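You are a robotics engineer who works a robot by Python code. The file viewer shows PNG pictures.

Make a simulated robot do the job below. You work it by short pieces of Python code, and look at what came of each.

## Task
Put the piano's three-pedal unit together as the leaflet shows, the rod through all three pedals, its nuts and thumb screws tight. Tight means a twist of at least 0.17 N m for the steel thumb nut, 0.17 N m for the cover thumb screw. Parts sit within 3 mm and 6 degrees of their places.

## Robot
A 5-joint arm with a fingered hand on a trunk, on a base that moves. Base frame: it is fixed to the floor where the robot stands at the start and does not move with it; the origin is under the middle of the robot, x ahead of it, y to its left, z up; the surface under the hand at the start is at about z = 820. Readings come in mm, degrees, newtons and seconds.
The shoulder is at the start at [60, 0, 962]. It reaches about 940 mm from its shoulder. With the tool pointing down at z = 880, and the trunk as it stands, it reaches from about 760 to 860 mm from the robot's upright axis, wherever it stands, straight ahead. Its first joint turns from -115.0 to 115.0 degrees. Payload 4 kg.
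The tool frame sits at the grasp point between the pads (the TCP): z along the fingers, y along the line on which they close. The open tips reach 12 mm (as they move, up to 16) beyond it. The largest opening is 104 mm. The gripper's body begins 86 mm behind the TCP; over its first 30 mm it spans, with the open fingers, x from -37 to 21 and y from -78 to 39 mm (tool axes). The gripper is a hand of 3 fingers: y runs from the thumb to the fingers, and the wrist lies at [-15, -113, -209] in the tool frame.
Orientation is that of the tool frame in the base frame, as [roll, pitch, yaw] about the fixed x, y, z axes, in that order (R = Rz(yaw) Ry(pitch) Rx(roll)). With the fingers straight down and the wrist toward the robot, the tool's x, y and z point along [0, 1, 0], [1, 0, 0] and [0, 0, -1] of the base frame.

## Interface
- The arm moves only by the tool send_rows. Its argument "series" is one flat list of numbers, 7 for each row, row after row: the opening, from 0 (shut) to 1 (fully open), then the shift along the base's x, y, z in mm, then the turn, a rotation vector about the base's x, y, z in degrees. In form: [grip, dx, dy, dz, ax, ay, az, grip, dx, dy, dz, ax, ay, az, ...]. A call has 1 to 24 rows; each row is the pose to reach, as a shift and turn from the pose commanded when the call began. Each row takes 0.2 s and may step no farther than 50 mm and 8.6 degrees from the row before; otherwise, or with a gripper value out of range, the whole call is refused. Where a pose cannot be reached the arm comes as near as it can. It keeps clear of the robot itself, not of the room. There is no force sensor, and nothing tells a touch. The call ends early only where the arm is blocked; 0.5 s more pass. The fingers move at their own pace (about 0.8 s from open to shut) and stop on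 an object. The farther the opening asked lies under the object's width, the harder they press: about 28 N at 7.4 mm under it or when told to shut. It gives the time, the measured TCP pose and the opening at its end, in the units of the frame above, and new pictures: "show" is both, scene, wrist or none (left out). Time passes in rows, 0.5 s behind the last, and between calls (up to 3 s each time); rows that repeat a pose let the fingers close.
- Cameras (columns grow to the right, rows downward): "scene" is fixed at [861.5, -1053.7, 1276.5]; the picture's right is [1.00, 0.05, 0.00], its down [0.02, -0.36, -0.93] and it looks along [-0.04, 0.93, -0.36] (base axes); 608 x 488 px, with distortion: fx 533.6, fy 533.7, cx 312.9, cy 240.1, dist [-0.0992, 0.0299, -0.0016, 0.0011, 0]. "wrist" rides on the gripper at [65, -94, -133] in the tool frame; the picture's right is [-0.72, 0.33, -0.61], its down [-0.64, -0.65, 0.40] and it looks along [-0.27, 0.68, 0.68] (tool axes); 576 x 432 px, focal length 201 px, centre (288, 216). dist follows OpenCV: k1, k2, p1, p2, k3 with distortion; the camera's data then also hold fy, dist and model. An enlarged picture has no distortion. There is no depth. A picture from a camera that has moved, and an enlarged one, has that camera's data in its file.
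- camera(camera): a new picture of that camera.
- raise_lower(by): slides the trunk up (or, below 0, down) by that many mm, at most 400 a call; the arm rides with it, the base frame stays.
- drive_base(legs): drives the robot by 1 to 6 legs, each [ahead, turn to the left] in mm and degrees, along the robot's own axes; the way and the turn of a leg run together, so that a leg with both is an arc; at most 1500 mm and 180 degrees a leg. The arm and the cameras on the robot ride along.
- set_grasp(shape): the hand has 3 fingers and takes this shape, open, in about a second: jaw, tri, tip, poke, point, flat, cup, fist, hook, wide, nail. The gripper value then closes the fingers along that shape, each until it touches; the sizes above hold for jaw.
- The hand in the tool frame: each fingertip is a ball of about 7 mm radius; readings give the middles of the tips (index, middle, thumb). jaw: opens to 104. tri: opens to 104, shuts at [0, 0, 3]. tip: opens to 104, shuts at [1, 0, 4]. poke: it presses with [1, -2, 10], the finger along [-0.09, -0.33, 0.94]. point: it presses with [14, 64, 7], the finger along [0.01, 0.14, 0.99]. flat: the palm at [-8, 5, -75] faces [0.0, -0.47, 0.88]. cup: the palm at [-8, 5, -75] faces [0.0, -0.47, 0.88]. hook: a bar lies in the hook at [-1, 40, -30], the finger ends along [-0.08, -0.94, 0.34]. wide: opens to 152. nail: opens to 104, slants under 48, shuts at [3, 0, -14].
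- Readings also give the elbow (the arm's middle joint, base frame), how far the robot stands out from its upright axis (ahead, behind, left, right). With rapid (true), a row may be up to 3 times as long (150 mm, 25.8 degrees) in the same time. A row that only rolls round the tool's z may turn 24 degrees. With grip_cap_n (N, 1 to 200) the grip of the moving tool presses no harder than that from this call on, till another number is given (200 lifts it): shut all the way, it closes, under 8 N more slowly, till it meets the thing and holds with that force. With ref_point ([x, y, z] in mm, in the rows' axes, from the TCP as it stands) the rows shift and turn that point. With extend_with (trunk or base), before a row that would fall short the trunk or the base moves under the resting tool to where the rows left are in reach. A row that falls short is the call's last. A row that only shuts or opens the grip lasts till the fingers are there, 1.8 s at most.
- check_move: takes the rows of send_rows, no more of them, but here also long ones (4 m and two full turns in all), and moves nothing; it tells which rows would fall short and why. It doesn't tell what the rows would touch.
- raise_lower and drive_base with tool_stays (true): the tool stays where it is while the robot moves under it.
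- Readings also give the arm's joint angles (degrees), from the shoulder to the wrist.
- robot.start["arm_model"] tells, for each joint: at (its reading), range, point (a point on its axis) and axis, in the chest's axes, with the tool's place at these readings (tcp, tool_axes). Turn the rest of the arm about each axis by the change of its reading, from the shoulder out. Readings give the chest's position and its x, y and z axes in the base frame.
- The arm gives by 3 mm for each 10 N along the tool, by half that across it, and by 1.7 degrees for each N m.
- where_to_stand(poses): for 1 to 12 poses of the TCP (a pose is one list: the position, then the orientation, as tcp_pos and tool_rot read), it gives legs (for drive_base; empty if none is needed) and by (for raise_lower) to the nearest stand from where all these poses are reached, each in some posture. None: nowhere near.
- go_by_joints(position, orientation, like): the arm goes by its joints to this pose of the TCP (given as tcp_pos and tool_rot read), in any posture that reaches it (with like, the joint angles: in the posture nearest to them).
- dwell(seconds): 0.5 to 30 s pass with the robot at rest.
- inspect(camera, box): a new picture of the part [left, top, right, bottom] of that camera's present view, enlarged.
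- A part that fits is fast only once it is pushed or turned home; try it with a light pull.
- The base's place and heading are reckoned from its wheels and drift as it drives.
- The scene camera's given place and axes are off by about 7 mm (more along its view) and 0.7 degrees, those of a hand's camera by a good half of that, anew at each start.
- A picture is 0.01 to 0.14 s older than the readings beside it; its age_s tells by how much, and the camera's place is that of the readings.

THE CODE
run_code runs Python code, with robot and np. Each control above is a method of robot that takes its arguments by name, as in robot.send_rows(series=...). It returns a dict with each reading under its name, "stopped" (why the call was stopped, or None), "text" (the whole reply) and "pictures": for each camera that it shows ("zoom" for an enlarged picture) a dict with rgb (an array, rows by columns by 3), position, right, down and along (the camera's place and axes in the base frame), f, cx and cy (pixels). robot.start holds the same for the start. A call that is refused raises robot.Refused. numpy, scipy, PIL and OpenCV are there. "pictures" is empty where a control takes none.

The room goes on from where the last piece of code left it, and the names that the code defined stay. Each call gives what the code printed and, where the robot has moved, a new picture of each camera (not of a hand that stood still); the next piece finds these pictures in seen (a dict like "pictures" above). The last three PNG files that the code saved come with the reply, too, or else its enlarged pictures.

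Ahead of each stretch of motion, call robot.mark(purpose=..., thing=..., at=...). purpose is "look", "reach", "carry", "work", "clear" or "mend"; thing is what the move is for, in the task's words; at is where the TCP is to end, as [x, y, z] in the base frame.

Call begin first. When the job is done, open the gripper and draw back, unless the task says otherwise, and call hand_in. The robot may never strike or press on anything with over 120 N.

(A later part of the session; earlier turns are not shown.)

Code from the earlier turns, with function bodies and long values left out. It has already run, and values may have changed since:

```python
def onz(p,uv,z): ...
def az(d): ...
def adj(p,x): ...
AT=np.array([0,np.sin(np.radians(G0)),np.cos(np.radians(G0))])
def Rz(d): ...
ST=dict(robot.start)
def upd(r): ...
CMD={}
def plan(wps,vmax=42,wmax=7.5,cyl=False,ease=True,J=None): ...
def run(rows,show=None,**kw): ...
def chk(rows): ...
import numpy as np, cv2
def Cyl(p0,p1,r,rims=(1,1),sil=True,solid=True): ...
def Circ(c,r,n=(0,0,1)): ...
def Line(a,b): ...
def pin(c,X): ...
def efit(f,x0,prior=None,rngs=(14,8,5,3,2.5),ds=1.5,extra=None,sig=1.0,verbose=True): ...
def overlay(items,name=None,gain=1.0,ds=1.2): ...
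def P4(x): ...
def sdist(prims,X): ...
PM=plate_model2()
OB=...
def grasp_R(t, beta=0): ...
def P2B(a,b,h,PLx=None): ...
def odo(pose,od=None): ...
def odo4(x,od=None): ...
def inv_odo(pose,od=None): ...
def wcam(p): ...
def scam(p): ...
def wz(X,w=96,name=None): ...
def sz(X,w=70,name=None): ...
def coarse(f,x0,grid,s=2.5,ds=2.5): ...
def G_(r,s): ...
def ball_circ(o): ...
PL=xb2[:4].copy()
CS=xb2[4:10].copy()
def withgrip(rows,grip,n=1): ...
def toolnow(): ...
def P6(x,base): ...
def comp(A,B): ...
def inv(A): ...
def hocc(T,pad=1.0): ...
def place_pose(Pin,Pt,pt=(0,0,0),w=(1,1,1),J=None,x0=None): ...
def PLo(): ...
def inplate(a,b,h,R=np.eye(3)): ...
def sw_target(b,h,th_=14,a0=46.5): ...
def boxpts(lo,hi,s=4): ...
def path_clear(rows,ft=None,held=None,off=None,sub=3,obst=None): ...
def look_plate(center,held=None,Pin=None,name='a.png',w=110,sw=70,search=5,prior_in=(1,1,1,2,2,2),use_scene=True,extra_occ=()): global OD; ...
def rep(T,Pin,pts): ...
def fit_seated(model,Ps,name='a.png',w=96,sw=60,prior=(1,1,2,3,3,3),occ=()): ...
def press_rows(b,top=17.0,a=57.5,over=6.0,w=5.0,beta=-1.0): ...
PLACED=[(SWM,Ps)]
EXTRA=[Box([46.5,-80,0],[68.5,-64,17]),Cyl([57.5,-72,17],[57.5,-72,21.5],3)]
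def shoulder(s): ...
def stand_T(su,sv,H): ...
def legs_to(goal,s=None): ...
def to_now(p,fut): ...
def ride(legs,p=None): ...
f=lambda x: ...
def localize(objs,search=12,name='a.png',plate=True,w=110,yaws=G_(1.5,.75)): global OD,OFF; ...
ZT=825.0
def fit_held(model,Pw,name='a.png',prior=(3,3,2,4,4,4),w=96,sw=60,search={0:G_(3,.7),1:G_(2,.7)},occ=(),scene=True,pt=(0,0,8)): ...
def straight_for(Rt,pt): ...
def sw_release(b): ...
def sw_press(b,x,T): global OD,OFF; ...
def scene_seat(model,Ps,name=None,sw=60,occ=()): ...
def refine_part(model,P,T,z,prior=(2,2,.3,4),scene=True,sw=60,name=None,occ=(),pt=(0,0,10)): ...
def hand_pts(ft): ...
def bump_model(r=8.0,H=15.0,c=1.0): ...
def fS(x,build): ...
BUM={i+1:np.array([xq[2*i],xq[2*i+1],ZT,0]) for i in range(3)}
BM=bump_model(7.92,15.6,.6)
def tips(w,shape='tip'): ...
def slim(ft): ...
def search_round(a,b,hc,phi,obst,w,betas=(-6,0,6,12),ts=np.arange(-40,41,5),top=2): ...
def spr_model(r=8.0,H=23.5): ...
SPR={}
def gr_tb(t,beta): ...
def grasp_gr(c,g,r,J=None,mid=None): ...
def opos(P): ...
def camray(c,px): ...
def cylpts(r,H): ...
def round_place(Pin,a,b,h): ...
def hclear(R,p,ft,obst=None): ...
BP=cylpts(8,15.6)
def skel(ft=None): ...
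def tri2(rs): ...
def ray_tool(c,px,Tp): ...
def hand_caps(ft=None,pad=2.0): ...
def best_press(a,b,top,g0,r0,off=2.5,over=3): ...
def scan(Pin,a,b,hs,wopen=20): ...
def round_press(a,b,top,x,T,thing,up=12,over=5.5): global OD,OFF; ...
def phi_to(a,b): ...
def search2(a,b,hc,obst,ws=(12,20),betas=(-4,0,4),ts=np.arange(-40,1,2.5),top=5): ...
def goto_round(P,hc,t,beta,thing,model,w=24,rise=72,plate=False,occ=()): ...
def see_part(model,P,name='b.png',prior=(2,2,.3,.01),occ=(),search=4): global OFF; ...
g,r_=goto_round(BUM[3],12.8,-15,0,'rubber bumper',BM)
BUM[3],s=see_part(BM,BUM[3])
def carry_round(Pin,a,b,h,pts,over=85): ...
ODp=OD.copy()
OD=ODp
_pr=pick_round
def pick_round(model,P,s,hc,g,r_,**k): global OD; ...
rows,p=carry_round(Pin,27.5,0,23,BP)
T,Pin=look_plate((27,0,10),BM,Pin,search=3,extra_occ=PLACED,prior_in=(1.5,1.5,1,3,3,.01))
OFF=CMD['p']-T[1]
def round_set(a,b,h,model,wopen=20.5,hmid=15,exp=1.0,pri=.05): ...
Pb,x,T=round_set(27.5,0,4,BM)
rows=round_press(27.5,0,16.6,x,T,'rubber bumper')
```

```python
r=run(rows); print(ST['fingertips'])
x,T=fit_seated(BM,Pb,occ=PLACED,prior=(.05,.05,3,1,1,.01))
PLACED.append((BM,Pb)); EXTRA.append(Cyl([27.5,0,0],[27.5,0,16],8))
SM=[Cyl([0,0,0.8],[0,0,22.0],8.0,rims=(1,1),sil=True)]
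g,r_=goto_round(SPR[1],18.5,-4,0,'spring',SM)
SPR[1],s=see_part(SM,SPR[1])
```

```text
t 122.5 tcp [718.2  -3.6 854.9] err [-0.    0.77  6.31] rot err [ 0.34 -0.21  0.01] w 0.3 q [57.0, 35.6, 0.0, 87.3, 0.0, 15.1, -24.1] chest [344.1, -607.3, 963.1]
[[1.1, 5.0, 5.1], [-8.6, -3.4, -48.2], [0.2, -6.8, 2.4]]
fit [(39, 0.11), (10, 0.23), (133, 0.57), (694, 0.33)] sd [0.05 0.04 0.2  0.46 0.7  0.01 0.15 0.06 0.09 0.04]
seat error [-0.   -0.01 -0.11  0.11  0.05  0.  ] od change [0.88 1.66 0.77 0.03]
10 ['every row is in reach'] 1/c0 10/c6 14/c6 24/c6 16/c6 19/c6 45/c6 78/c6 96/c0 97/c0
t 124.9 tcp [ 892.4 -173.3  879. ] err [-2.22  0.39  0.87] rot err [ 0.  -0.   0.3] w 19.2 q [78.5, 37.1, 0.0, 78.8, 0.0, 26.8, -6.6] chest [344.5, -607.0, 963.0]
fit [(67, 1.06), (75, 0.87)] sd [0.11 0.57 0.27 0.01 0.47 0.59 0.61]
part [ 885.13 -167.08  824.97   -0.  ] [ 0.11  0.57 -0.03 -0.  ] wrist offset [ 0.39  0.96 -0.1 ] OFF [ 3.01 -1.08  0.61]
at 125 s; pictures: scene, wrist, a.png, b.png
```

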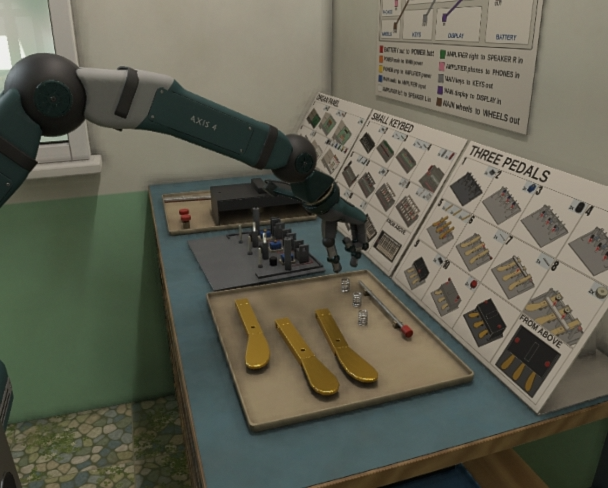

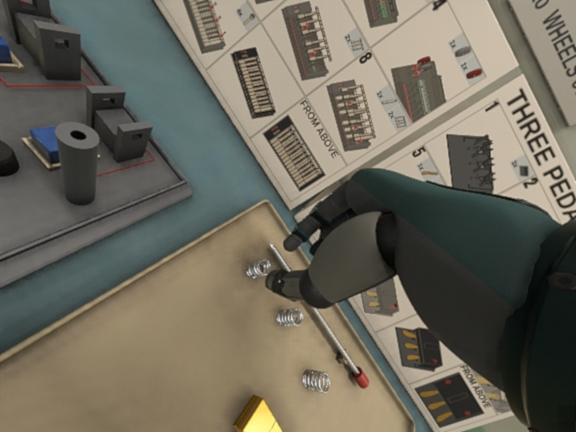

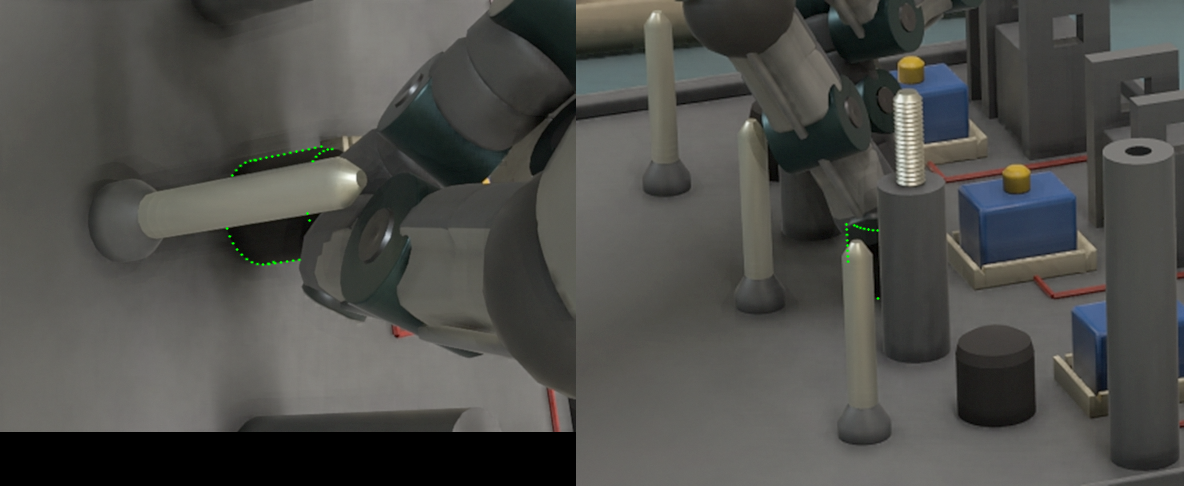

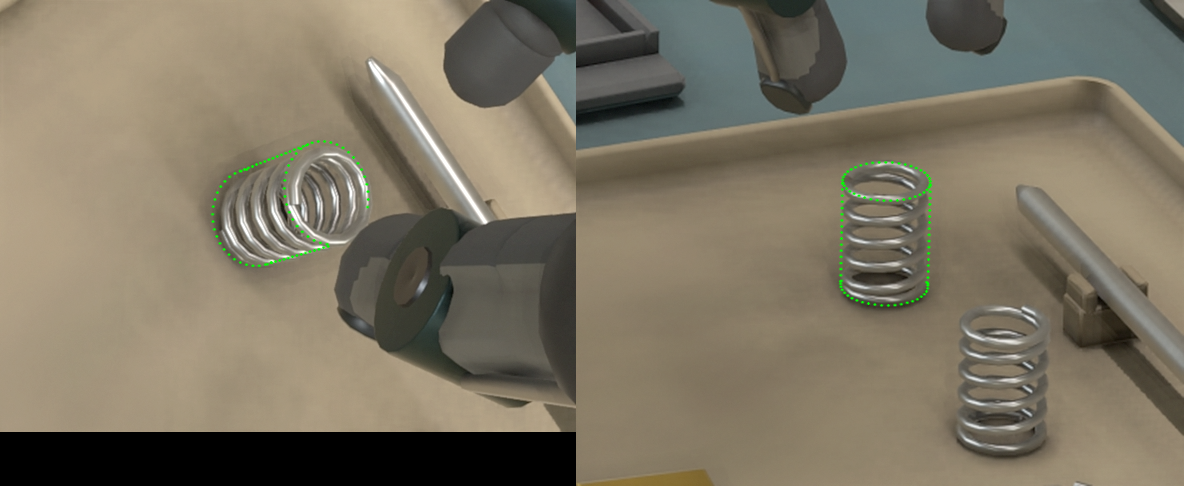

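```python
print(ST['fingertips'])
def _pr(model,P,s,hc,g,r_,w=24,cap=8):
    p,R=grasp_gr(s[:3]+[0,0,hc],g,r_)
    rows=plan([(p+OFF+[0,0,14],g,r_,w/104),(p+OFF,g,r_,w/104)],vmax=12); rows=[(w/104,)+x[1:] for x in rows]
    run(withgrip(rows,0.0),grip_cap_n=cap); print(ST['fingertips'])
    return fit_held(model,P4(P),prior=(2,2,1,3,3,.01),search={0:G_(2,.7),1:G_(2,.7)})
CMD['grip']=19/104
T,Pin=pick_round(SM,SPR[1],s,18.0,g,r_,w=27)
SPP=cylpts(8,23)
scan(Pin,0,72,(30,20,12,8,5,2))
```

```text
[[0.3, 18.0, 4.1], [-9.4, -3.7, -47.5], [0.6, -19.8, 3.6]]
t 127.5 tcp [ 894.9 -173.7  847.1] err [-0.18  0.04  1.29] rot err [-0.08 -0.06  0.33] w 0.0 q [78.7, 39.4, 0.0, 80.4, 0.0, 22.9, -6.8] chest [344.5, -607.1, 963.0]
[[1.6, 4.6, 3.3], [-9.0, -2.6, -48.1], [-0.3, -8.1, 2.4]]
fit [(34, 0.86), (9, 0.67)] sd [0.39 0.66 0.69 0.85 1.45 0.01 0.55 0.65 0.62]
moved [-1.08 -2.44 -0.35 -0.2  -0.4   0.   -0.22 -0.06 -0.2 ]
tips in part frame [array([ 6.23,  5.88, 20.4 ]), array([ 5.24, -4.29, 72.38]), array([-2.5 , -3.53, 21.43])] off [ 1.75 -0.75 -1.09]
30 {0: 4.4, 6: 2.6} {}
20 {0: -1.2, 6: -4.8} {6: 3.5}
12 {0: -1.4, 6: -6.2} {6: 3.3}
8 {0: -1.4, 6: -6.2} {6: 3.3}
5 {0: -1.4, 1: 5.8, 6: -6.2, 7: 6.0} {0: 5.8, 6: 3.3}
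2 {0: -1.4, 1: 5.8, 6: -6.2, 7: 4.9} {0: 3.9, 6: 3.3}
at 127 s; pictures: scene, wrist, a.png
```

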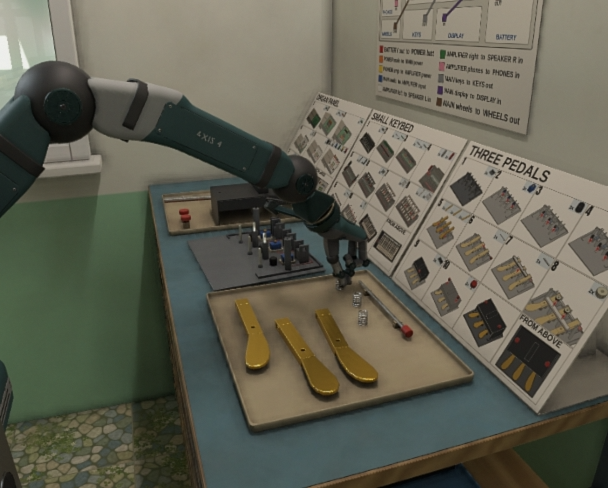

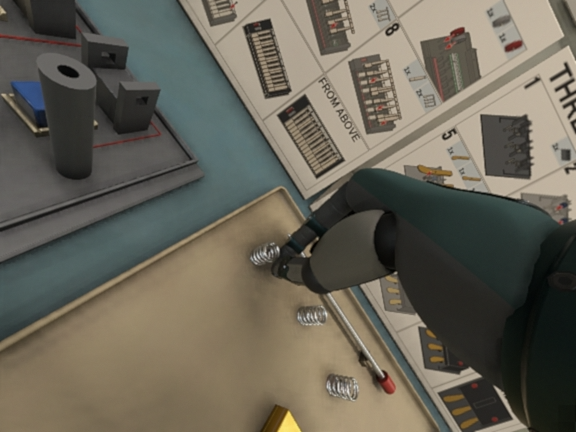

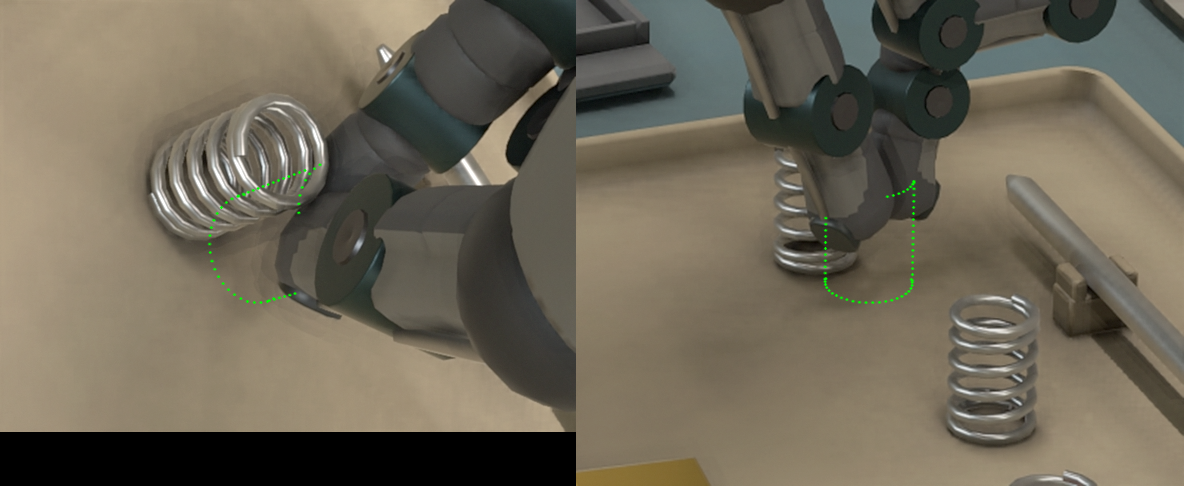

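```python
old=SPR[1].copy(); T=toolnow(); z=wz(opos(old)+[-5,10,10],110); zs=sz(old[:3]+[0,0,10],60)
Pn=old.copy(); B=onz(adj(zs,CS),(238,254),ZT+.8); Pn[:2]=B[:2]; print(B)
f=lambda x:[(wcam(z),SM,odo(P4(x),OD+np.r_[x[4:7],0]),[hocc(T,0)]),(scam(zs),SM,P4(x),[(hand_caps(None,0),inv_odo(T))])]
x=np.r_[Pn,0,0,0]; x=coarse(lambda x:f(x)[:1],x,{4:G_(4,.7),5:G_(4,.7)},s=2); x=efit(f,x,prior=np.r_[2,2,.3,.01,2,2,.7],rngs=(8,5,3,2.5),ds=1.0); print(x)
od=OD+np.r_[x[4:7],0]; Tw=inv_odo(T,od); print('old spring in tool',Tw[0].T@(old[:3]+[0,0,19]-Tw[1]),'new',Tw[0].T@(x[:3]+[0,0,19]-Tw[1]),'tip h',[(Tw[0]@np.array(t)+Tw[1])[2]-ZT for t in ST['fingertips']])
overlay(f(x)+[(scam(zs),ball_circ(Tw[0].T@(scam(zs)['o']-Tw[1])),Tw,[])],'a.png'); SPR[1]=x[:4].copy(); s=odo4(x[:4],od)
```

```text
[ 874.19 -154.98  825.8 ]
fit [(103, 0.69), (35, 0.57)] sd [0.12 0.57 0.27 0.01 0.42 0.57 0.5 ]
[ 874.59 -154.01  824.96    0.      1.86   -3.31   -0.5 ]
old spring in tool [-2.24 -2.77  4.83] new [14.51 -2.76  3.65] tip h [np.float64(20.241834454030936), np.float64(72.24799352776301), np.float64(21.243502926154292)]
at 127 s; pictures: a.png
```

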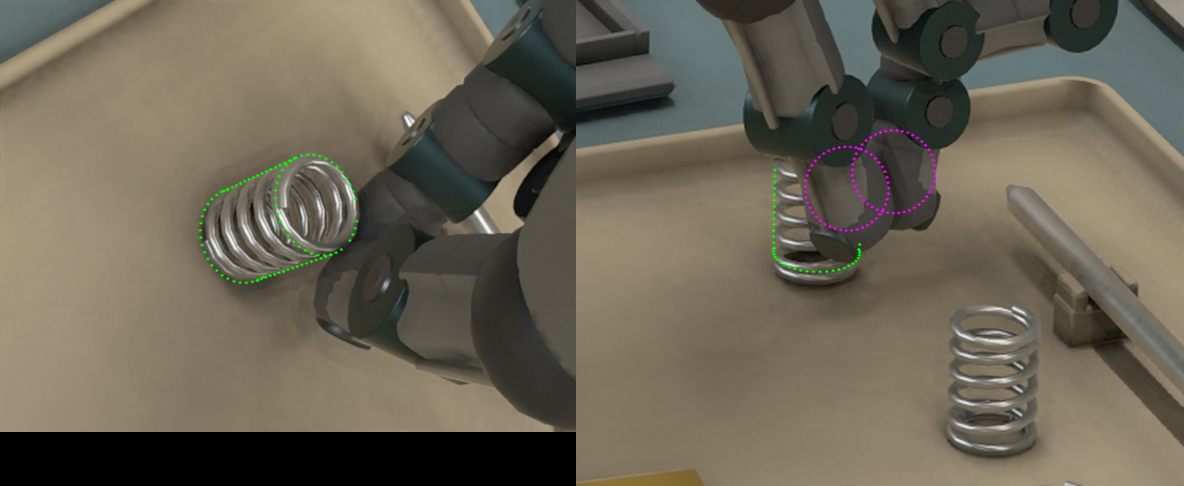

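```python
robot.mark(purpose='mend',thing='spring',at=(s[:3]+[0,0,20]).tolist())
xr=-CMD['R'][:,0]*2
rows=plan([(CMD['p']+xr+[0,0,10],CMD['g'],CMD['r'],0),(np.r_[s[:2],CMD['p'][2]+36]+np.r_[OFF[:2],0],CMD['g'],CMD['r'],0)],vmax=14); r=run(rows)
r=upd(robot.set_grasp(shape='tri')); CMD['grip']=1.0; print(ST['fingertips'],ST['width'])
zs=sz(SPR[1][:3]+[0,0,10],50,'a.png')
```

```text
t 128.9 tcp [ 883.7 -165.8  882.8] err [-1.72 -1.24  0.99] rot err [ 0.19 -0.23 -0.04] w 0.0 q [77.7, 36.3, 0.0, 79.6, 0.0, 26.7, -6.6] chest [344.4, -607.0, 963.0]
[[6.0, 54.2, 3.7], [-9.3, 55.1, 5.2], [0.6, -54.6, 2.6]] 97.2
at 130 s; pictures: scene, wrist, a.png
```

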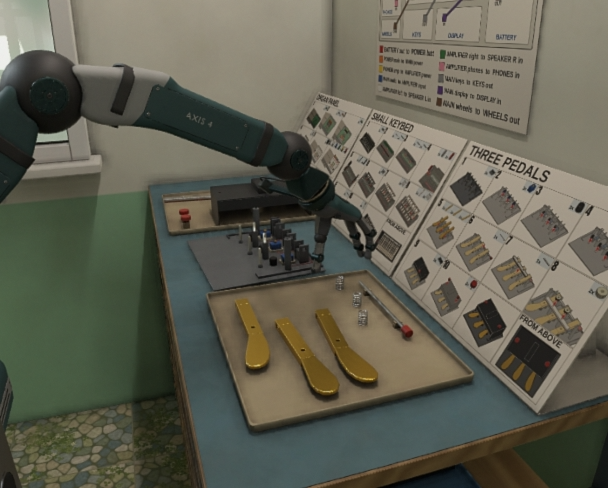

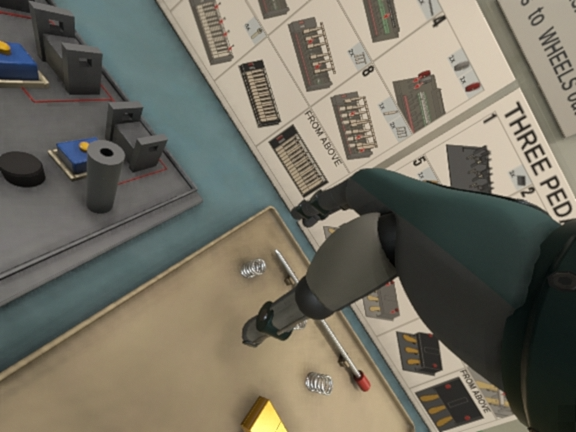

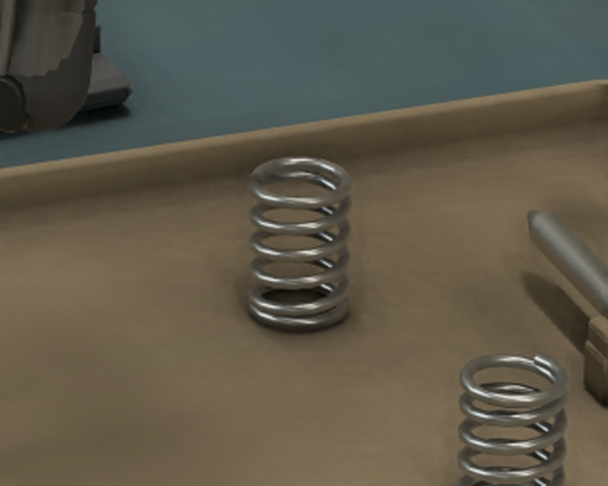

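```python
B=onz(adj(zs,CS),(299,304),ZT+.8); SPR[1][:2]=B[:2]; print(B)
SM=[Cyl([0,0,0.6],[0,0,22.3],8.0,rims=(1,1),sil=True)]
SPR[1],s=see_part(SM,SPR[1],prior=(.7,.7,.2,.01))
def tips(w,shape=None):
    shape=shape or ST['shape']; y=w/2+7.2
    return np.array([[0.6,y,3.8],[-8.6,-3,-54],[0.2,-y-.6,3.0]]) if shape=='tip' else np.array([[6,y,3.8],[-9.7,y,4.4],[0.3,-y-.6,2.9]])
def slim(ft):
    P,r,k=hand_pts(ft); r=r.copy(); r[k==0]=7.0; r[k==6]=7.6; r[np.isin(k,(1,2,3,4))]=8.8; r[k==5]=7.2; r[k==7]=9.3
    if ft[1][2]>-25: r[k==3]=7.0; r[k==5]=8.8
    return P,r,k
def search3(a,b,hc,obst,ws=(11,21),betas=(-4,0,4),ts=np.arange(-25,16,5),top=4):
    phi=phi_to(a,b); out=[]
    for beta in betas:
        for t in ts:
            Rg=grasp_R(t,beta); R=Rz(phi-az(Rg@AT))@Rg; m=99
            for w in ws:
                ft=tips(w); P,r,k=slim(ft); p=np.array([a,b,hc])-R@np.array([-1.5,0,3.6]); d=sdist(obst,P@R.T+p)-r
                if d.min()<m: m=d.min(); kk=k[d.argmin()]
            out.append((round(float(m),1),int(kk),float(t),beta,round(az(R[:,1]))))
    return sorted(out,reverse=True)[:top]
NOPIN=[q for q in OB+EXTRA if not (q['k']=='cyl' and abs(q['p0'][0])<.1)]
for h in (6,12):
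    for b in (-72,0,72): print(h,b,search3(0,b,16+h,NOPIN,betas=(0,)))
```

```text
[ 874.4  -158.84  825.8 ]
fit [(96, 0.78), (84, 0.88)] sd [0.1  0.37 0.17 0.01 0.45 0.38 0.61]
part [ 873.96 -159.    824.94   -0.  ] [-0.44 -0.16 -0.01 -0.  ] wrist offset [-1.4   1.82  0.21] OFF [ 2.63  1.15 -0.38]
6 -72 [(1.1, 4, -20.0, 0, 49), (1.0, 4, -25.0, 0, 54), (-0.6, 1, -15.0, 0, 43), (-1.1, 3, -5.0, 0, 31)]
6 0 [(1.6, 4, -25.0, 0, 60), (1.2, 1, -15.0, 0, 49), (0.9, 4, -20.0, 0, 55), (-0.6, 1, -10.0, 0, 43)]
6 72 [(5.6, 3, -25.0, 0, 65), (4.2, 3, -20.0, 0, 60), (2.7, 3, -15.0, 0, 54), (0.9, 3, -10.0, 0, 48)]
12 -72 [(4.2, 3, 0.0, 0, 25), (3.5, 3, 5.0, 0, 18), (2.9, 3, 10.0, 0, 12), (2.6, 3, 15.0, 0, 6)]
12 0 [(3.5, 3, 5.0, 0, 24), (3.2, 4, -25.0, 0, 60), (2.9, 1, 0.0, 0, 30), (2.8, 3, 10.0, 0, 17)]
12 72 [(10.3, 3, -25.0, 0, 65), (9.1, 3, -20.0, 0, 60), (7.8, 3, -15.0, 0, 54), (6.4, 3, -10.0, 0, 48)]
at 132 s; pictures: b.png
```

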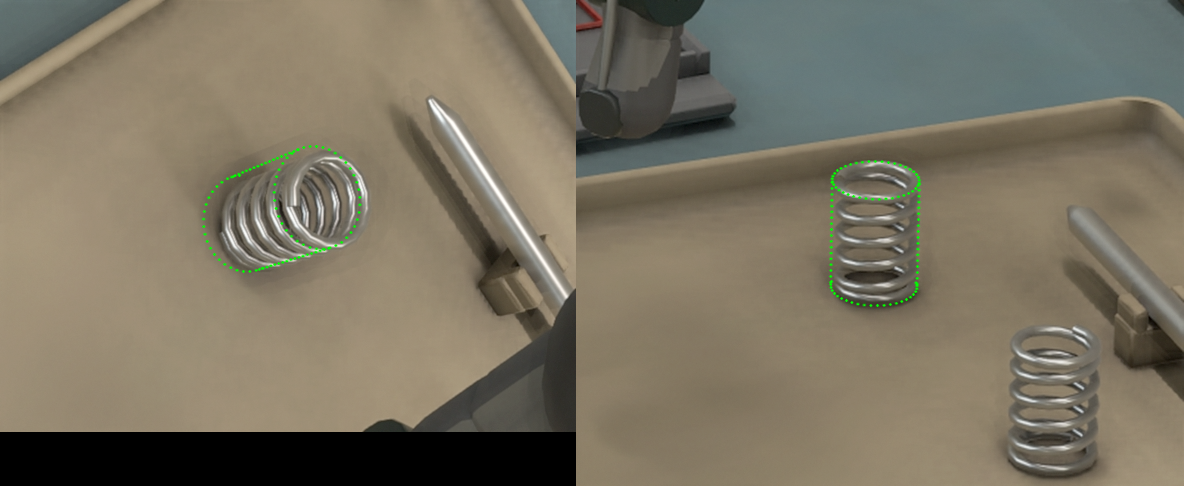

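```python
def ring_pick(P,px,z,zr=22.0):
    o,d=camray(wcam(z),px); zz=ZT+zr+OD[2]; X=o+d*(zz-o[2])/d[2]; s=odo4(P); print('ring vs expected',X[:2]-s[:2]); s[:2]=X[:2]; return s
zw=wz(opos(SPR[1])+[0.44,0.16,10],96); s=ring_pick(SPR[1],(325,200),zw)
MID3=np.array([-1.5,0,3.6]); g,r_=gr_tb(-4,-1)
def pick3(s,hc,g,r_,w=28,cap=6):
    p,R=grasp_gr(s[:3]+[0,0,hc],g,r_,mid=MID3)
    rows=plan([(p+OFF+[0,0,22],g,r_,w/104),(p+OFF,g,r_,w/104)],vmax=9); rows=[(w/104,)+x[1:] for x in rows]
    return rows
rows=pick3(s,15.5,g,r_); print([round(x[1][2],1) for x in rows])
robot.mark(purpose='reach',thing='spring',at=rows[-1][1].tolist())
r=run(withgrip(rows,0.0),grip_cap_n=6); print(ST['fingertips'])
T=toolnow(); z=wz(T[1],96); zs=sz(SPR[1][:3]+[0,0,14],60)
Pin=comp(inv(T),P4(s)); overlay([(wcam(z),SM,P4(s),[hocc(T,0)]),(scam(zs),SM,P4(SPR[1]),[])],'a.png');
I_=inv(Pin); print([I_[0]@np.array(t)+I_[1] for t in ST['fingertips']])
```

```text
ring vs expected [0.05 0.9 ]
[np.float64(877.9), np.float64(869.7), np.float64(861.2), np.float64(852.6), np.float64(845.8), np.float64(842.3)]
t 137.4 tcp [ 881.6 -162.5  842.9] err [ 0.24 -0.72  0.57] rot err [ 0.09  0.2  -0.25] w 5.0 q [77.3, 38.5, 0.0, 82.8, 0.0, 20.6, -6.2] chest [344.4, -607.1, 963.0]
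[[8.8, 7.7, 3.9], [-8.2, 11.0, 5.3], [0.2, -13.3, 3.5]]
[array([ 0.52, 13.4 , 14.32]), array([13.95,  2.38, 14.09]), array([-10.18,  -6.61,  14.99])]
at 137 s; pictures: scene, wrist, a.png
```

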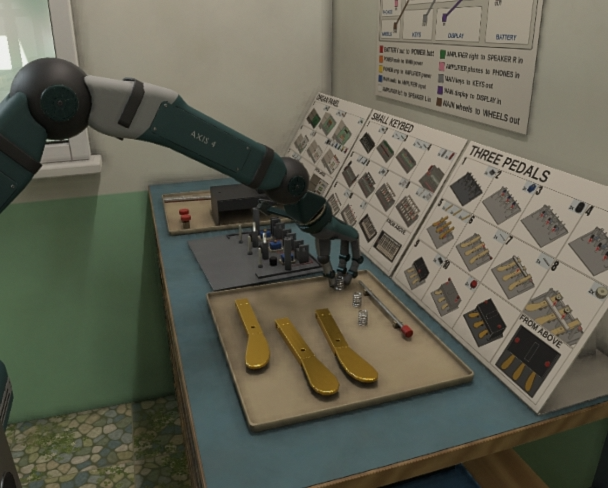

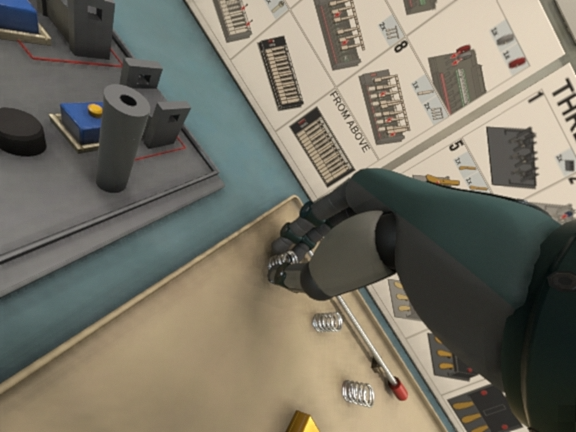

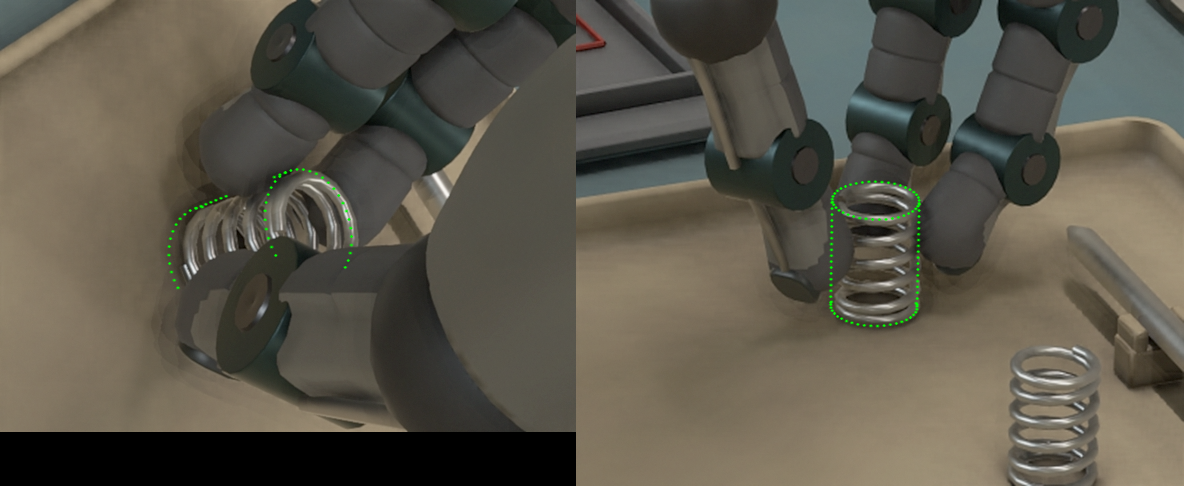

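```python
def scan3(Pin,a,b,hs,wopen=22):
    for h in hs:
        p,g,r_,R=round_place(Pin,a,b,h); print(h,hclear(R,p,np.array(ST['fingertips']),NOPIN),hclear(R,p,tips(wopen),NOPIN))
scan3(Pin,0,72,(30,20,15,12,9))
def carry_spring(Pin,b):
    p,g,r_,R=round_place(Pin,0,b,48); pt=round_place(Pin,0,b,82)[0]; c=CMD['p']
    rows=plan([(c+[0,0,35],CMD['g'],CMD['r'],0),(np.r_[c[:2]*.7+p[:2]*.3,pt[2]],g,r_,0),(np.r_[c[:2]*.08+(p+OFF)[:2]*.92,pt[2]-8],g,r_,0),(p+OFF,g,r_,0)],vmax=36); print(len(rows),chk(rows),path_clear(rows,held=(Pin,SPP)))
    robot.mark(purpose='carry',thing='spring',at=(p-[0,0,35]).tolist()); run(rows); print(ST['fingertips'])
    global OD
    T,_=look_plate((0,b,30),None,None,search=3,extra_occ=PLACED,name=None)
    z=wz(T[1]+[0,0,-10],110); zs=sz(P2B(0,b,52),50); H=comp(T,Pin)
    overlay([(wcam(z),SM,H,[hocc(T,0)]),(wcam(z),PM,PLo(),[hocc(T,0)]),(scam(zs),SM,inv_odo(H),[])],'a.png'); rep(T,Pin,[(0,0,0),(0,0,22)]); return T
OFF=np.array([2.2,0.5,0.3]); T=carry_spring(Pin,72)
```

```text
30 {} {}
20 {} {}
15 {} {}
12 {3: 4.6} {3: 4.3}
9 {3: 2.2} {3: 1.3}
12 ['every row is in reach'] 64/c0/73 70/c0/75 72/c0/77 47/c0/47 27/c6/21 23/c6/16 28/c6/21 30/c6/24 29/c0/25 25/c3/18 23/c3/16 16/c6/9
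t 140.3 tcp [663.1  53.9 896. ] err [-0.77 -2.09  2.2 ] rot err [-0.11  0.01  0.13] w 5.5 q [51.4, 37.8, 0.0, 75.2, 0.0, 29.2, -6.2] chest [344.4, -607.1, 963.0]
[[8.8, 7.7, 3.9], [-9.1, 11.5, 5.2], [0.4, -11.4, 2.9]]
fit [(153, 0.38), (723, 0.27)] sd [0.12 0.03 0.13 0.04]
OD [ 6.6  -3.24 -1.17 -0.97] change [ 0.56  0.94  0.06 -0.06]
part in plate [array([-1.08, 71.67, 48.67]), array([-1.03, 71.68, 70.67])] rpy [-0.02  0.13  0.71]
at 140 s; pictures: scene, wrist, a.png
```

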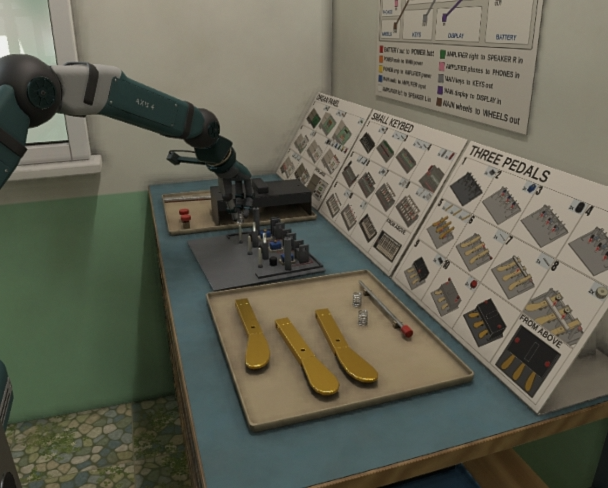

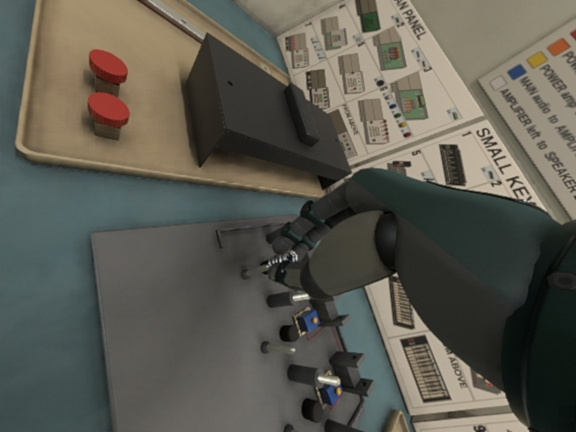

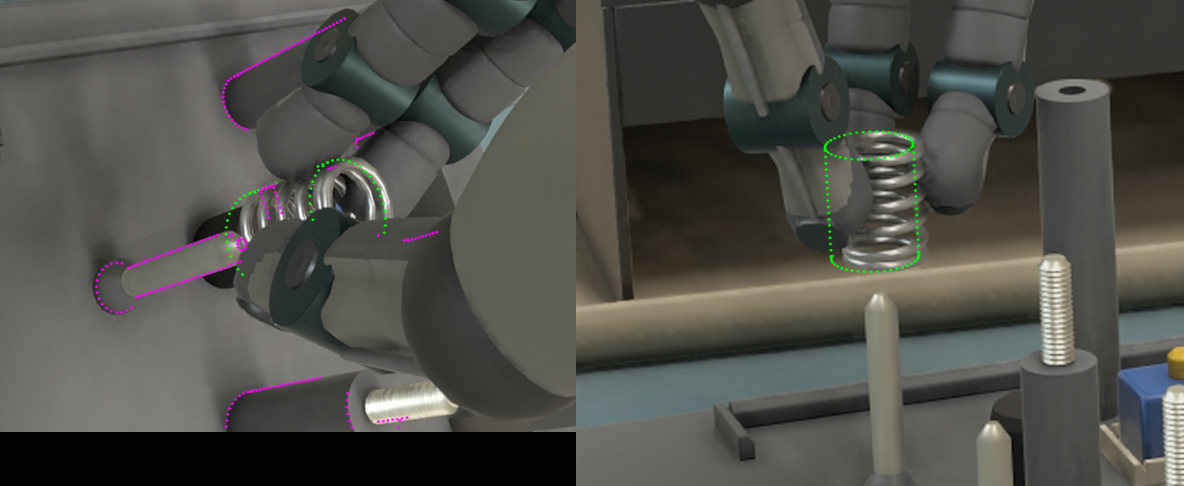

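```python
def drop_spring(b,T,da=0,db=0,h=12):
    global OFF
    OFF=CMD['p']-T[1]; p,g,r_,R=round_place(Pin,da,b+db,h); p2=round_place(Pin,da,b+db,42)[0]
    rows=plan([(p2+OFF,g,r_,0),(p+OFF,g,r_,0)],vmax=9); r=run(withgrip(withgrip(rows,0,1),22/104,1)); print(ST['fingertips'])
    Pb=comp(P4(PL),(np.eye(3),np.array([0,b,0]))); T=toolnow(); z=wz(inplate(0,b,12)[1],96); zs=sz(P2B(0,b,18),44)
    overlay([(wcam(z),SM,odo(Pb),[hocc(T,0)]),(scam(zs),SM,Pb,[])],'a.png'); return Pb,T
Pb,T=drop_spring(72,T,da=-1.3)
```

```text
t 142.8 tcp [660.1  54.2 856.5] err [-3.39 -1.98 -0.63] rot err [0.11 0.01 0.11] w 23.5 q [51.4, 39.9, 0.0, 78.1, 0.0, 24.0, -6.2] chest [344.0, -607.4, 963.0]
[[8.7, 19.2, 4.1], [-9.4, 19.3, 2.4], [1.1, -18.8, 2.8]]
at 143 s; pictures: scene, wrist, a.png
```

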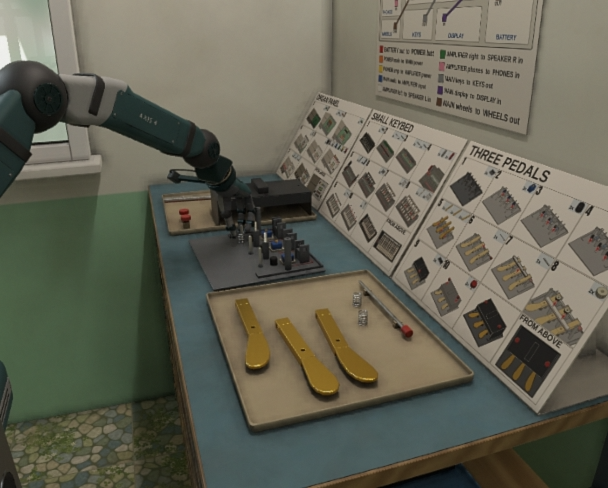

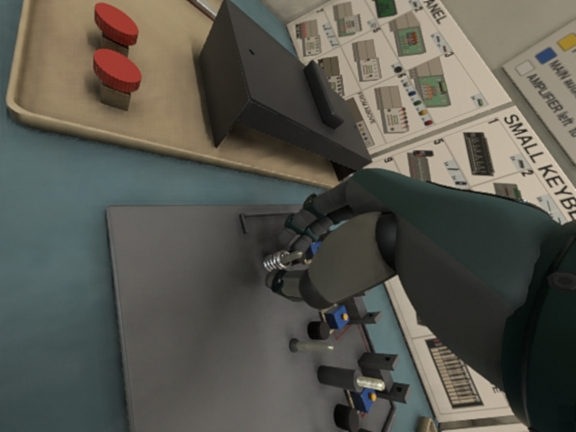

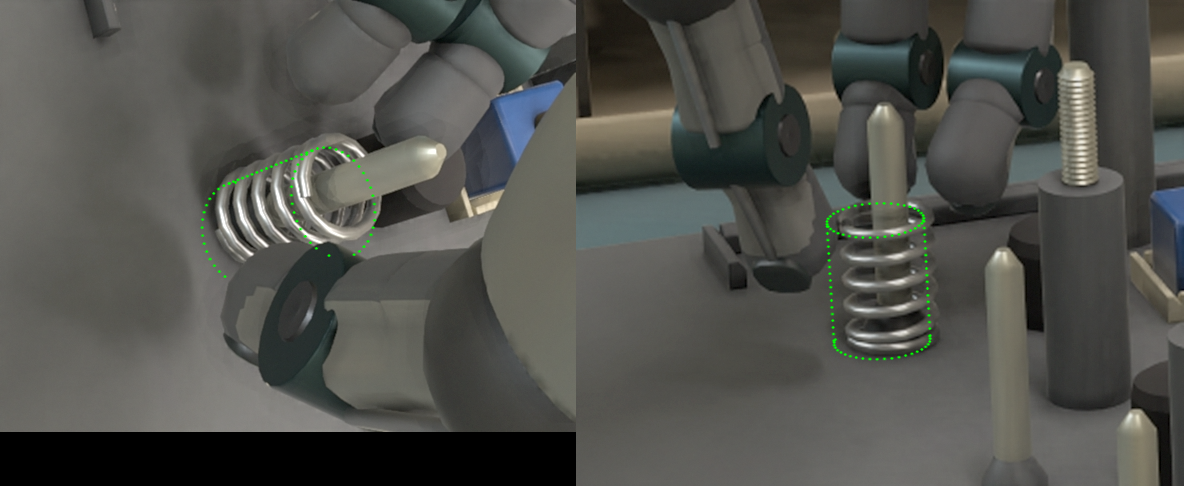

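```python
def scene_plate(name='a.png',update=True):
    global PL,PLACED
    T=toolnow(); zs=[sz(P2B(20,40,25),80),sz(P2B(60,-50,25),80)]; oc=[(hand_caps(None,2),inv_odo(T))]+PLACED
    f=lambda x:[(scam(z),PM,P4(x),oc) for z in zs]
    x=efit(f,coarse(f,PL,{0:G_(3,1),1:G_(3,1)},s=2),prior=np.array([5,5,.05,2]),rngs=(10,6,4,2.5)); print('plate',x,x-PL); overlay(f(x),name)
    if update:
        D=comp(P4(x),inv(P4(PL))); PLACED=[(m,comp(D,P)) for m,P in PLACED]; PL=x
    return x
x=scene_plate(update=False)
```

```text
fit [(1149, 0.43), (1320, 0.3)] sd [0.02 0.13 0.05 0.02]
plate [685.19  -6.13 828.07  24.3 ] [ 1.3   2.51  0.03 -0.98]
at 143 s; pictures: a.png
```

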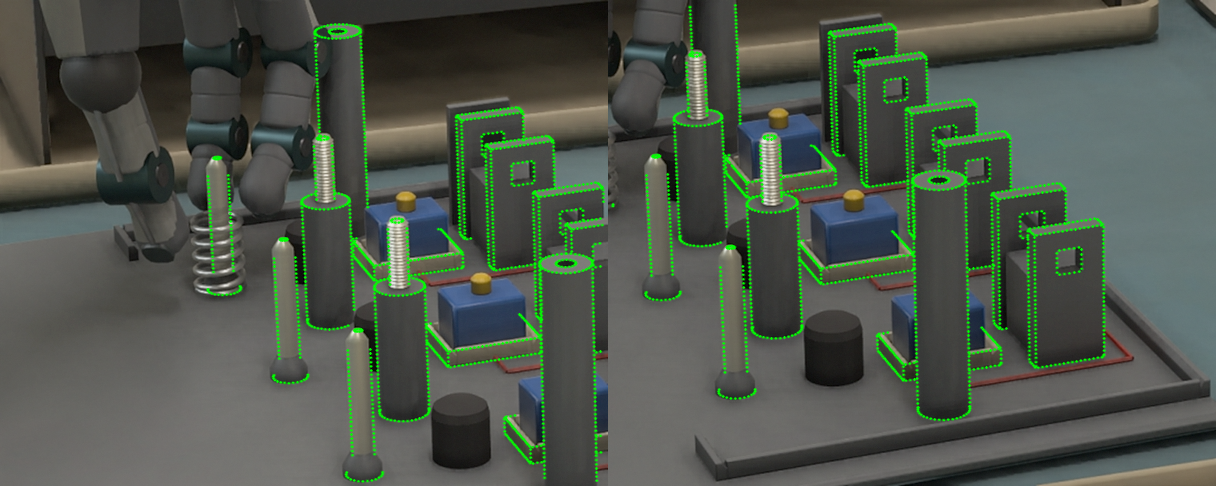

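```python
x=scene_plate(name=None)
_hp2=hand_pts
def hand_pts(ft):
    P,r,k=_hp2(ft); N=[]
    for j,t in enumerate(ft):
        if t[2]>-25:
            s_=-1 if j==2 else 1; N+=[t+[0,3*s_,6.5],t+[0,6.5*s_,3]]
    return np.vstack([P,N]),np.r_[r,[2.7]*len(N)],np.r_[k,[30]*len(N)]
Pb=comp(P4(PL),(np.eye(3),np.array([0,72.,0])))
zs=sz(P2B(0,72,12),26); zr=sz(SPR[2][:3]+[0,0,12],26*1130/880)
RM=[Circ([0,0,0.8],8),Circ([0,0,22.0],8),Line([0,0,0],[0,0,22])]
overlay([(scam(zs),RM,Pb,[]),(scam(zr),RM,P4(SPR[2]),[])],'a.png',ds=2);
```

```text
fit [(1150, 0.43), (1318, 0.29)] sd [0.02 0.13 0.05 0.02]
plate [685.19  -6.12 828.07  24.3 ] [ 1.3   2.52  0.02 -0.98]
at 143 s; pictures: a.png
```

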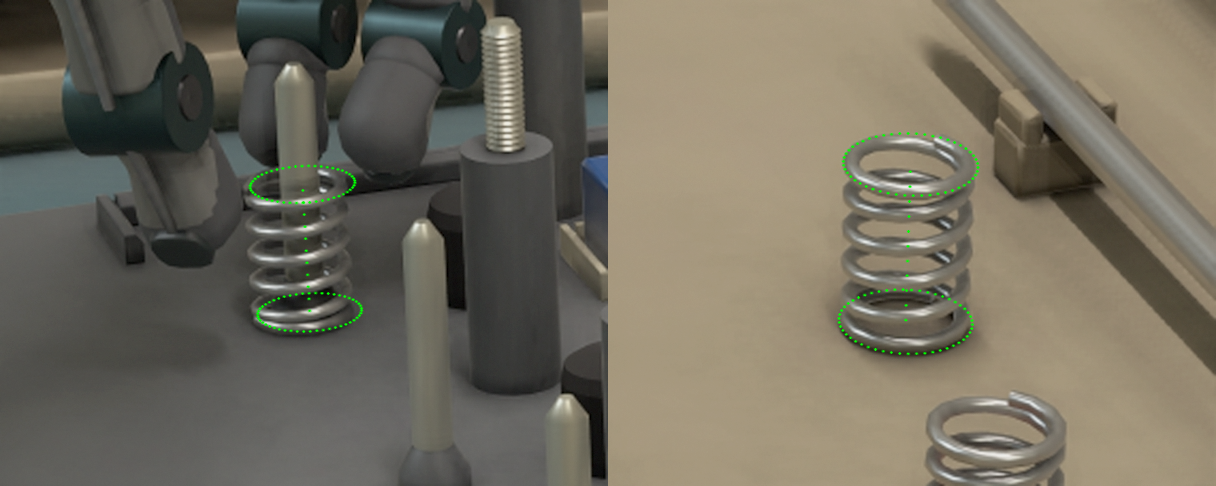

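```python
PLACED.append((SM,Pb)); EXTRA.append(Cyl([0,72,0],[0,72,23],8))
def goto_spring(P):
    g,r_=gr_tb(0,-1); p,R=grasp_gr(opos(P)+[0,0,15.5],g,r_,mid=MID3); c=CMD['p']; top=912
    rows=plan([(c+[0,0,30],CMD['g'],CMD['r'],CMD['grip']),(np.r_[c[:2]*.9+p[:2]*.1,top],g,r_,28/104),(np.r_[c[:2]*.15+p[:2]*.85,top-2],g,r_,28/104),(p+OFF+[0,0,38],g,r_,28/104)],vmax=38)
    rows=rows[:1]+[(28/104,)+x[1:] for x in rows[1:]]; print(len(rows),chk(rows),path_clear(rows,tips(28)))
    robot.mark(purpose='reach',thing='spring',at=p.tolist()); run(rows); return g,r_
OFF=np.array([2.2,0.5,0.3]); g,r_=goto_spring(SPR[2])
T=toolnow(); OFF=CMD['p']-T[1]; print(OFF); zw=wz(opos(SPR[2])+[0,0,15],80); overlay([(wcam(zw),RM,odo(P4(SPR[2])),[])],'a.png',ds=2); print(pin(wcam(zw),opos(SPR[2])[None]+[0,0,22]))
```

```text
13 ['every row is in reach'] 7/c3 12/c0 14/c30 16/c30 20/c6 21/c3 12/c6 19/c0 47/c0 82/c0 99/c-1 99/c-1 99/c-1
t 146.1 tcp [ 908.5 -227.6  881.6] err [-2.87 -0.42  0.37] rot err [-0.    0.22 -0.14] w 28.0 q [83.6, 34.1, 0.0, 83.5, 0.0, 24.5, 0.2] chest [344.3, -607.1, 963.0]
[ 2.28 -0.9  -1.57]
[[313.4  202.76]]
at 146 s; pictures: scene, wrist, a.png
```

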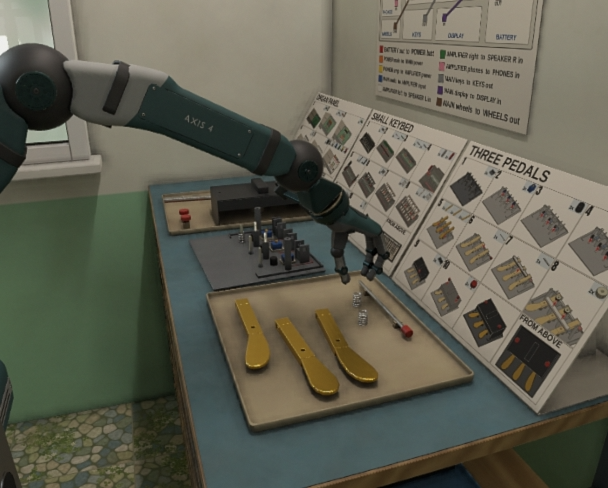

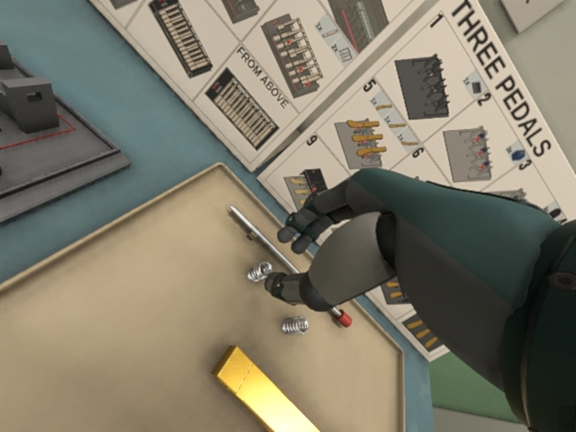

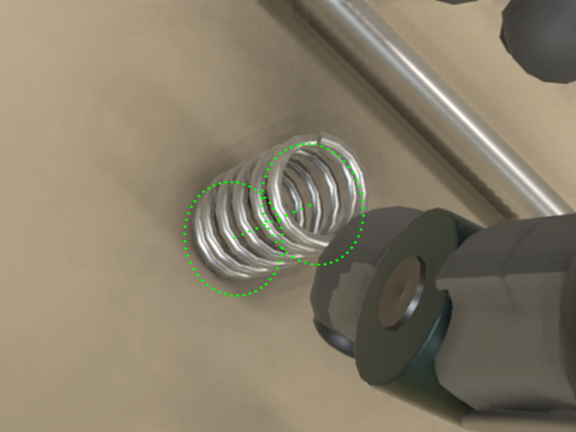

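```python
ZC=-1.3; OD[2]=ZC-OFF[2]
s=ring_pick(SPR[2],(317,193),zw)
def circum(ft,R):
    P=(np.array(ft)@R.T); A=2*(P[1:,:2]-P[0,:2]); b=(P[1:,:2]**2).sum(1)-(P[0,:2]**2).sum(); c=np.linalg.solve(A,b); return c,np.linalg.norm(P[0,:2]-c)
def take_spring(P,s):
    rows=pick3(s-np.r_[CMD['R'][:,1]*0.5,0],16.5,g,r_,w=24); run(withgrip(rows,0.0),grip_cap_n=5); print(ST['fingertips'])
    T=toolnow(); c,rad=circum(ST['fingertips'],T[0]); print('circle',rad,'centre vs spring',T[1][:2]+c-s[:2])
    zb=ZT+ZC-(CMD['p'][2]-T[1][2]); Pin=comp(inv(T),P4(np.r_[T[1][:2]+c,zb,0]))
    z=wz(T[1],96); zs=sz(P[:3]+[0,0,14],60); overlay([(wcam(z),RM,comp(T,Pin),[]),(scam(zs),RM,P4(P),[])],'a.png',ds=2); return T,Pin
T,Pin=take_spring(SPR[2],s); scan3(Pin,0,0,(30,20,16))
```

```text
ring vs expected [0.25 0.95]
t 148.6 tcp [ 910.8 -227.7  843.5] err [-0.46  0.16 -0.29] rot err [-0.05  0.09 -0.08] w 8.5 q [83.8, 36.9, 0.0, 85.4, 0.0, 19.8, 0.1] chest [344.5, -607.1, 963.0]
[[8.7, 11.5, 4.1], [-8.7, 11.0, 3.7], [0.5, -10.8, 3.2]]
circle 12.748828357995395 centre vs spring [1.64 1.92]
30 {} {}
20 {} {}
16 {} {}
at 149 s; pictures: scene, wrist, a.png
```

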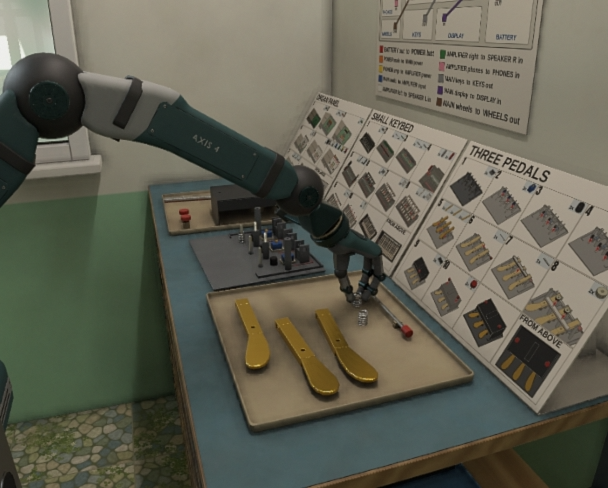

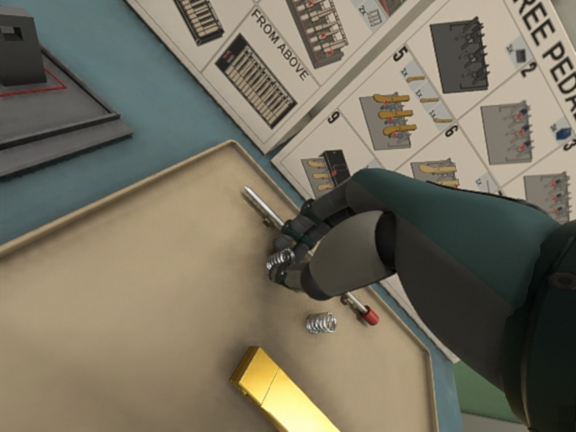

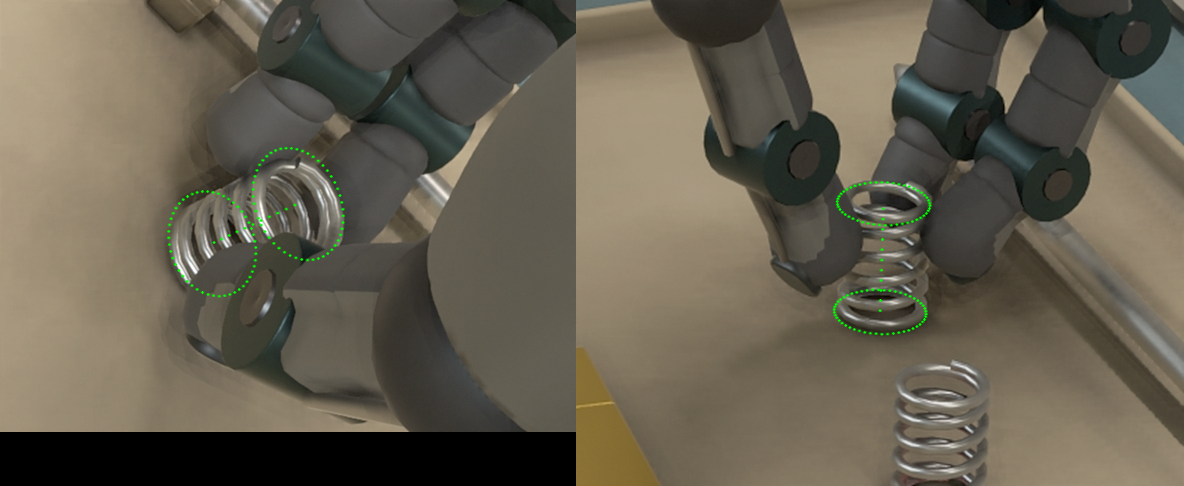

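```python
Pin=(Pin[0],Pin[1]+np.array([0,-0.8,0]))
OD[2]=ZC-0.3; OFF=np.array([2.2,0.5,0.3]); T=carry_spring(Pin,0)
```

```text
12 ['every row is in reach'] 99/c-1/99 99/c-1/99 99/c-1/99 99/c-1/99 76/c0/77 45/c0/44 23/c30/17 22/c30/14 24/c30/18 25/c30/18 22/c3/16 18/c6/9
t 151.4 tcp [694.8 -10.7 895.2] err [-1.16 -1.78  0.33] rot err [-0.2  -0.03  0.05] w 7.6 q [57.1, 31.1, 0.0, 86.4, 0.0, 24.8, 0.1] chest [344.4, -607.0, 963.0]
[[8.7, 11.5, 4.1], [-8.7, 11.0, 3.7], [0.1, -11.9, 3.2]]
fit [(185, 0.32), (746, 0.28)] sd [0.15 0.05 0.13 0.04]
OD [ 7.66 -2.83 -1.83 -0.79] change [ 1.07  0.42 -0.23  0.18]
part in plate [array([ 0.08, -0.96, 47.49]), array([ 0.11, -0.9 , 69.49])] rpy [-0.14  0.1   3.15]
at 151 s; pictures: scene, wrist, a.png
```

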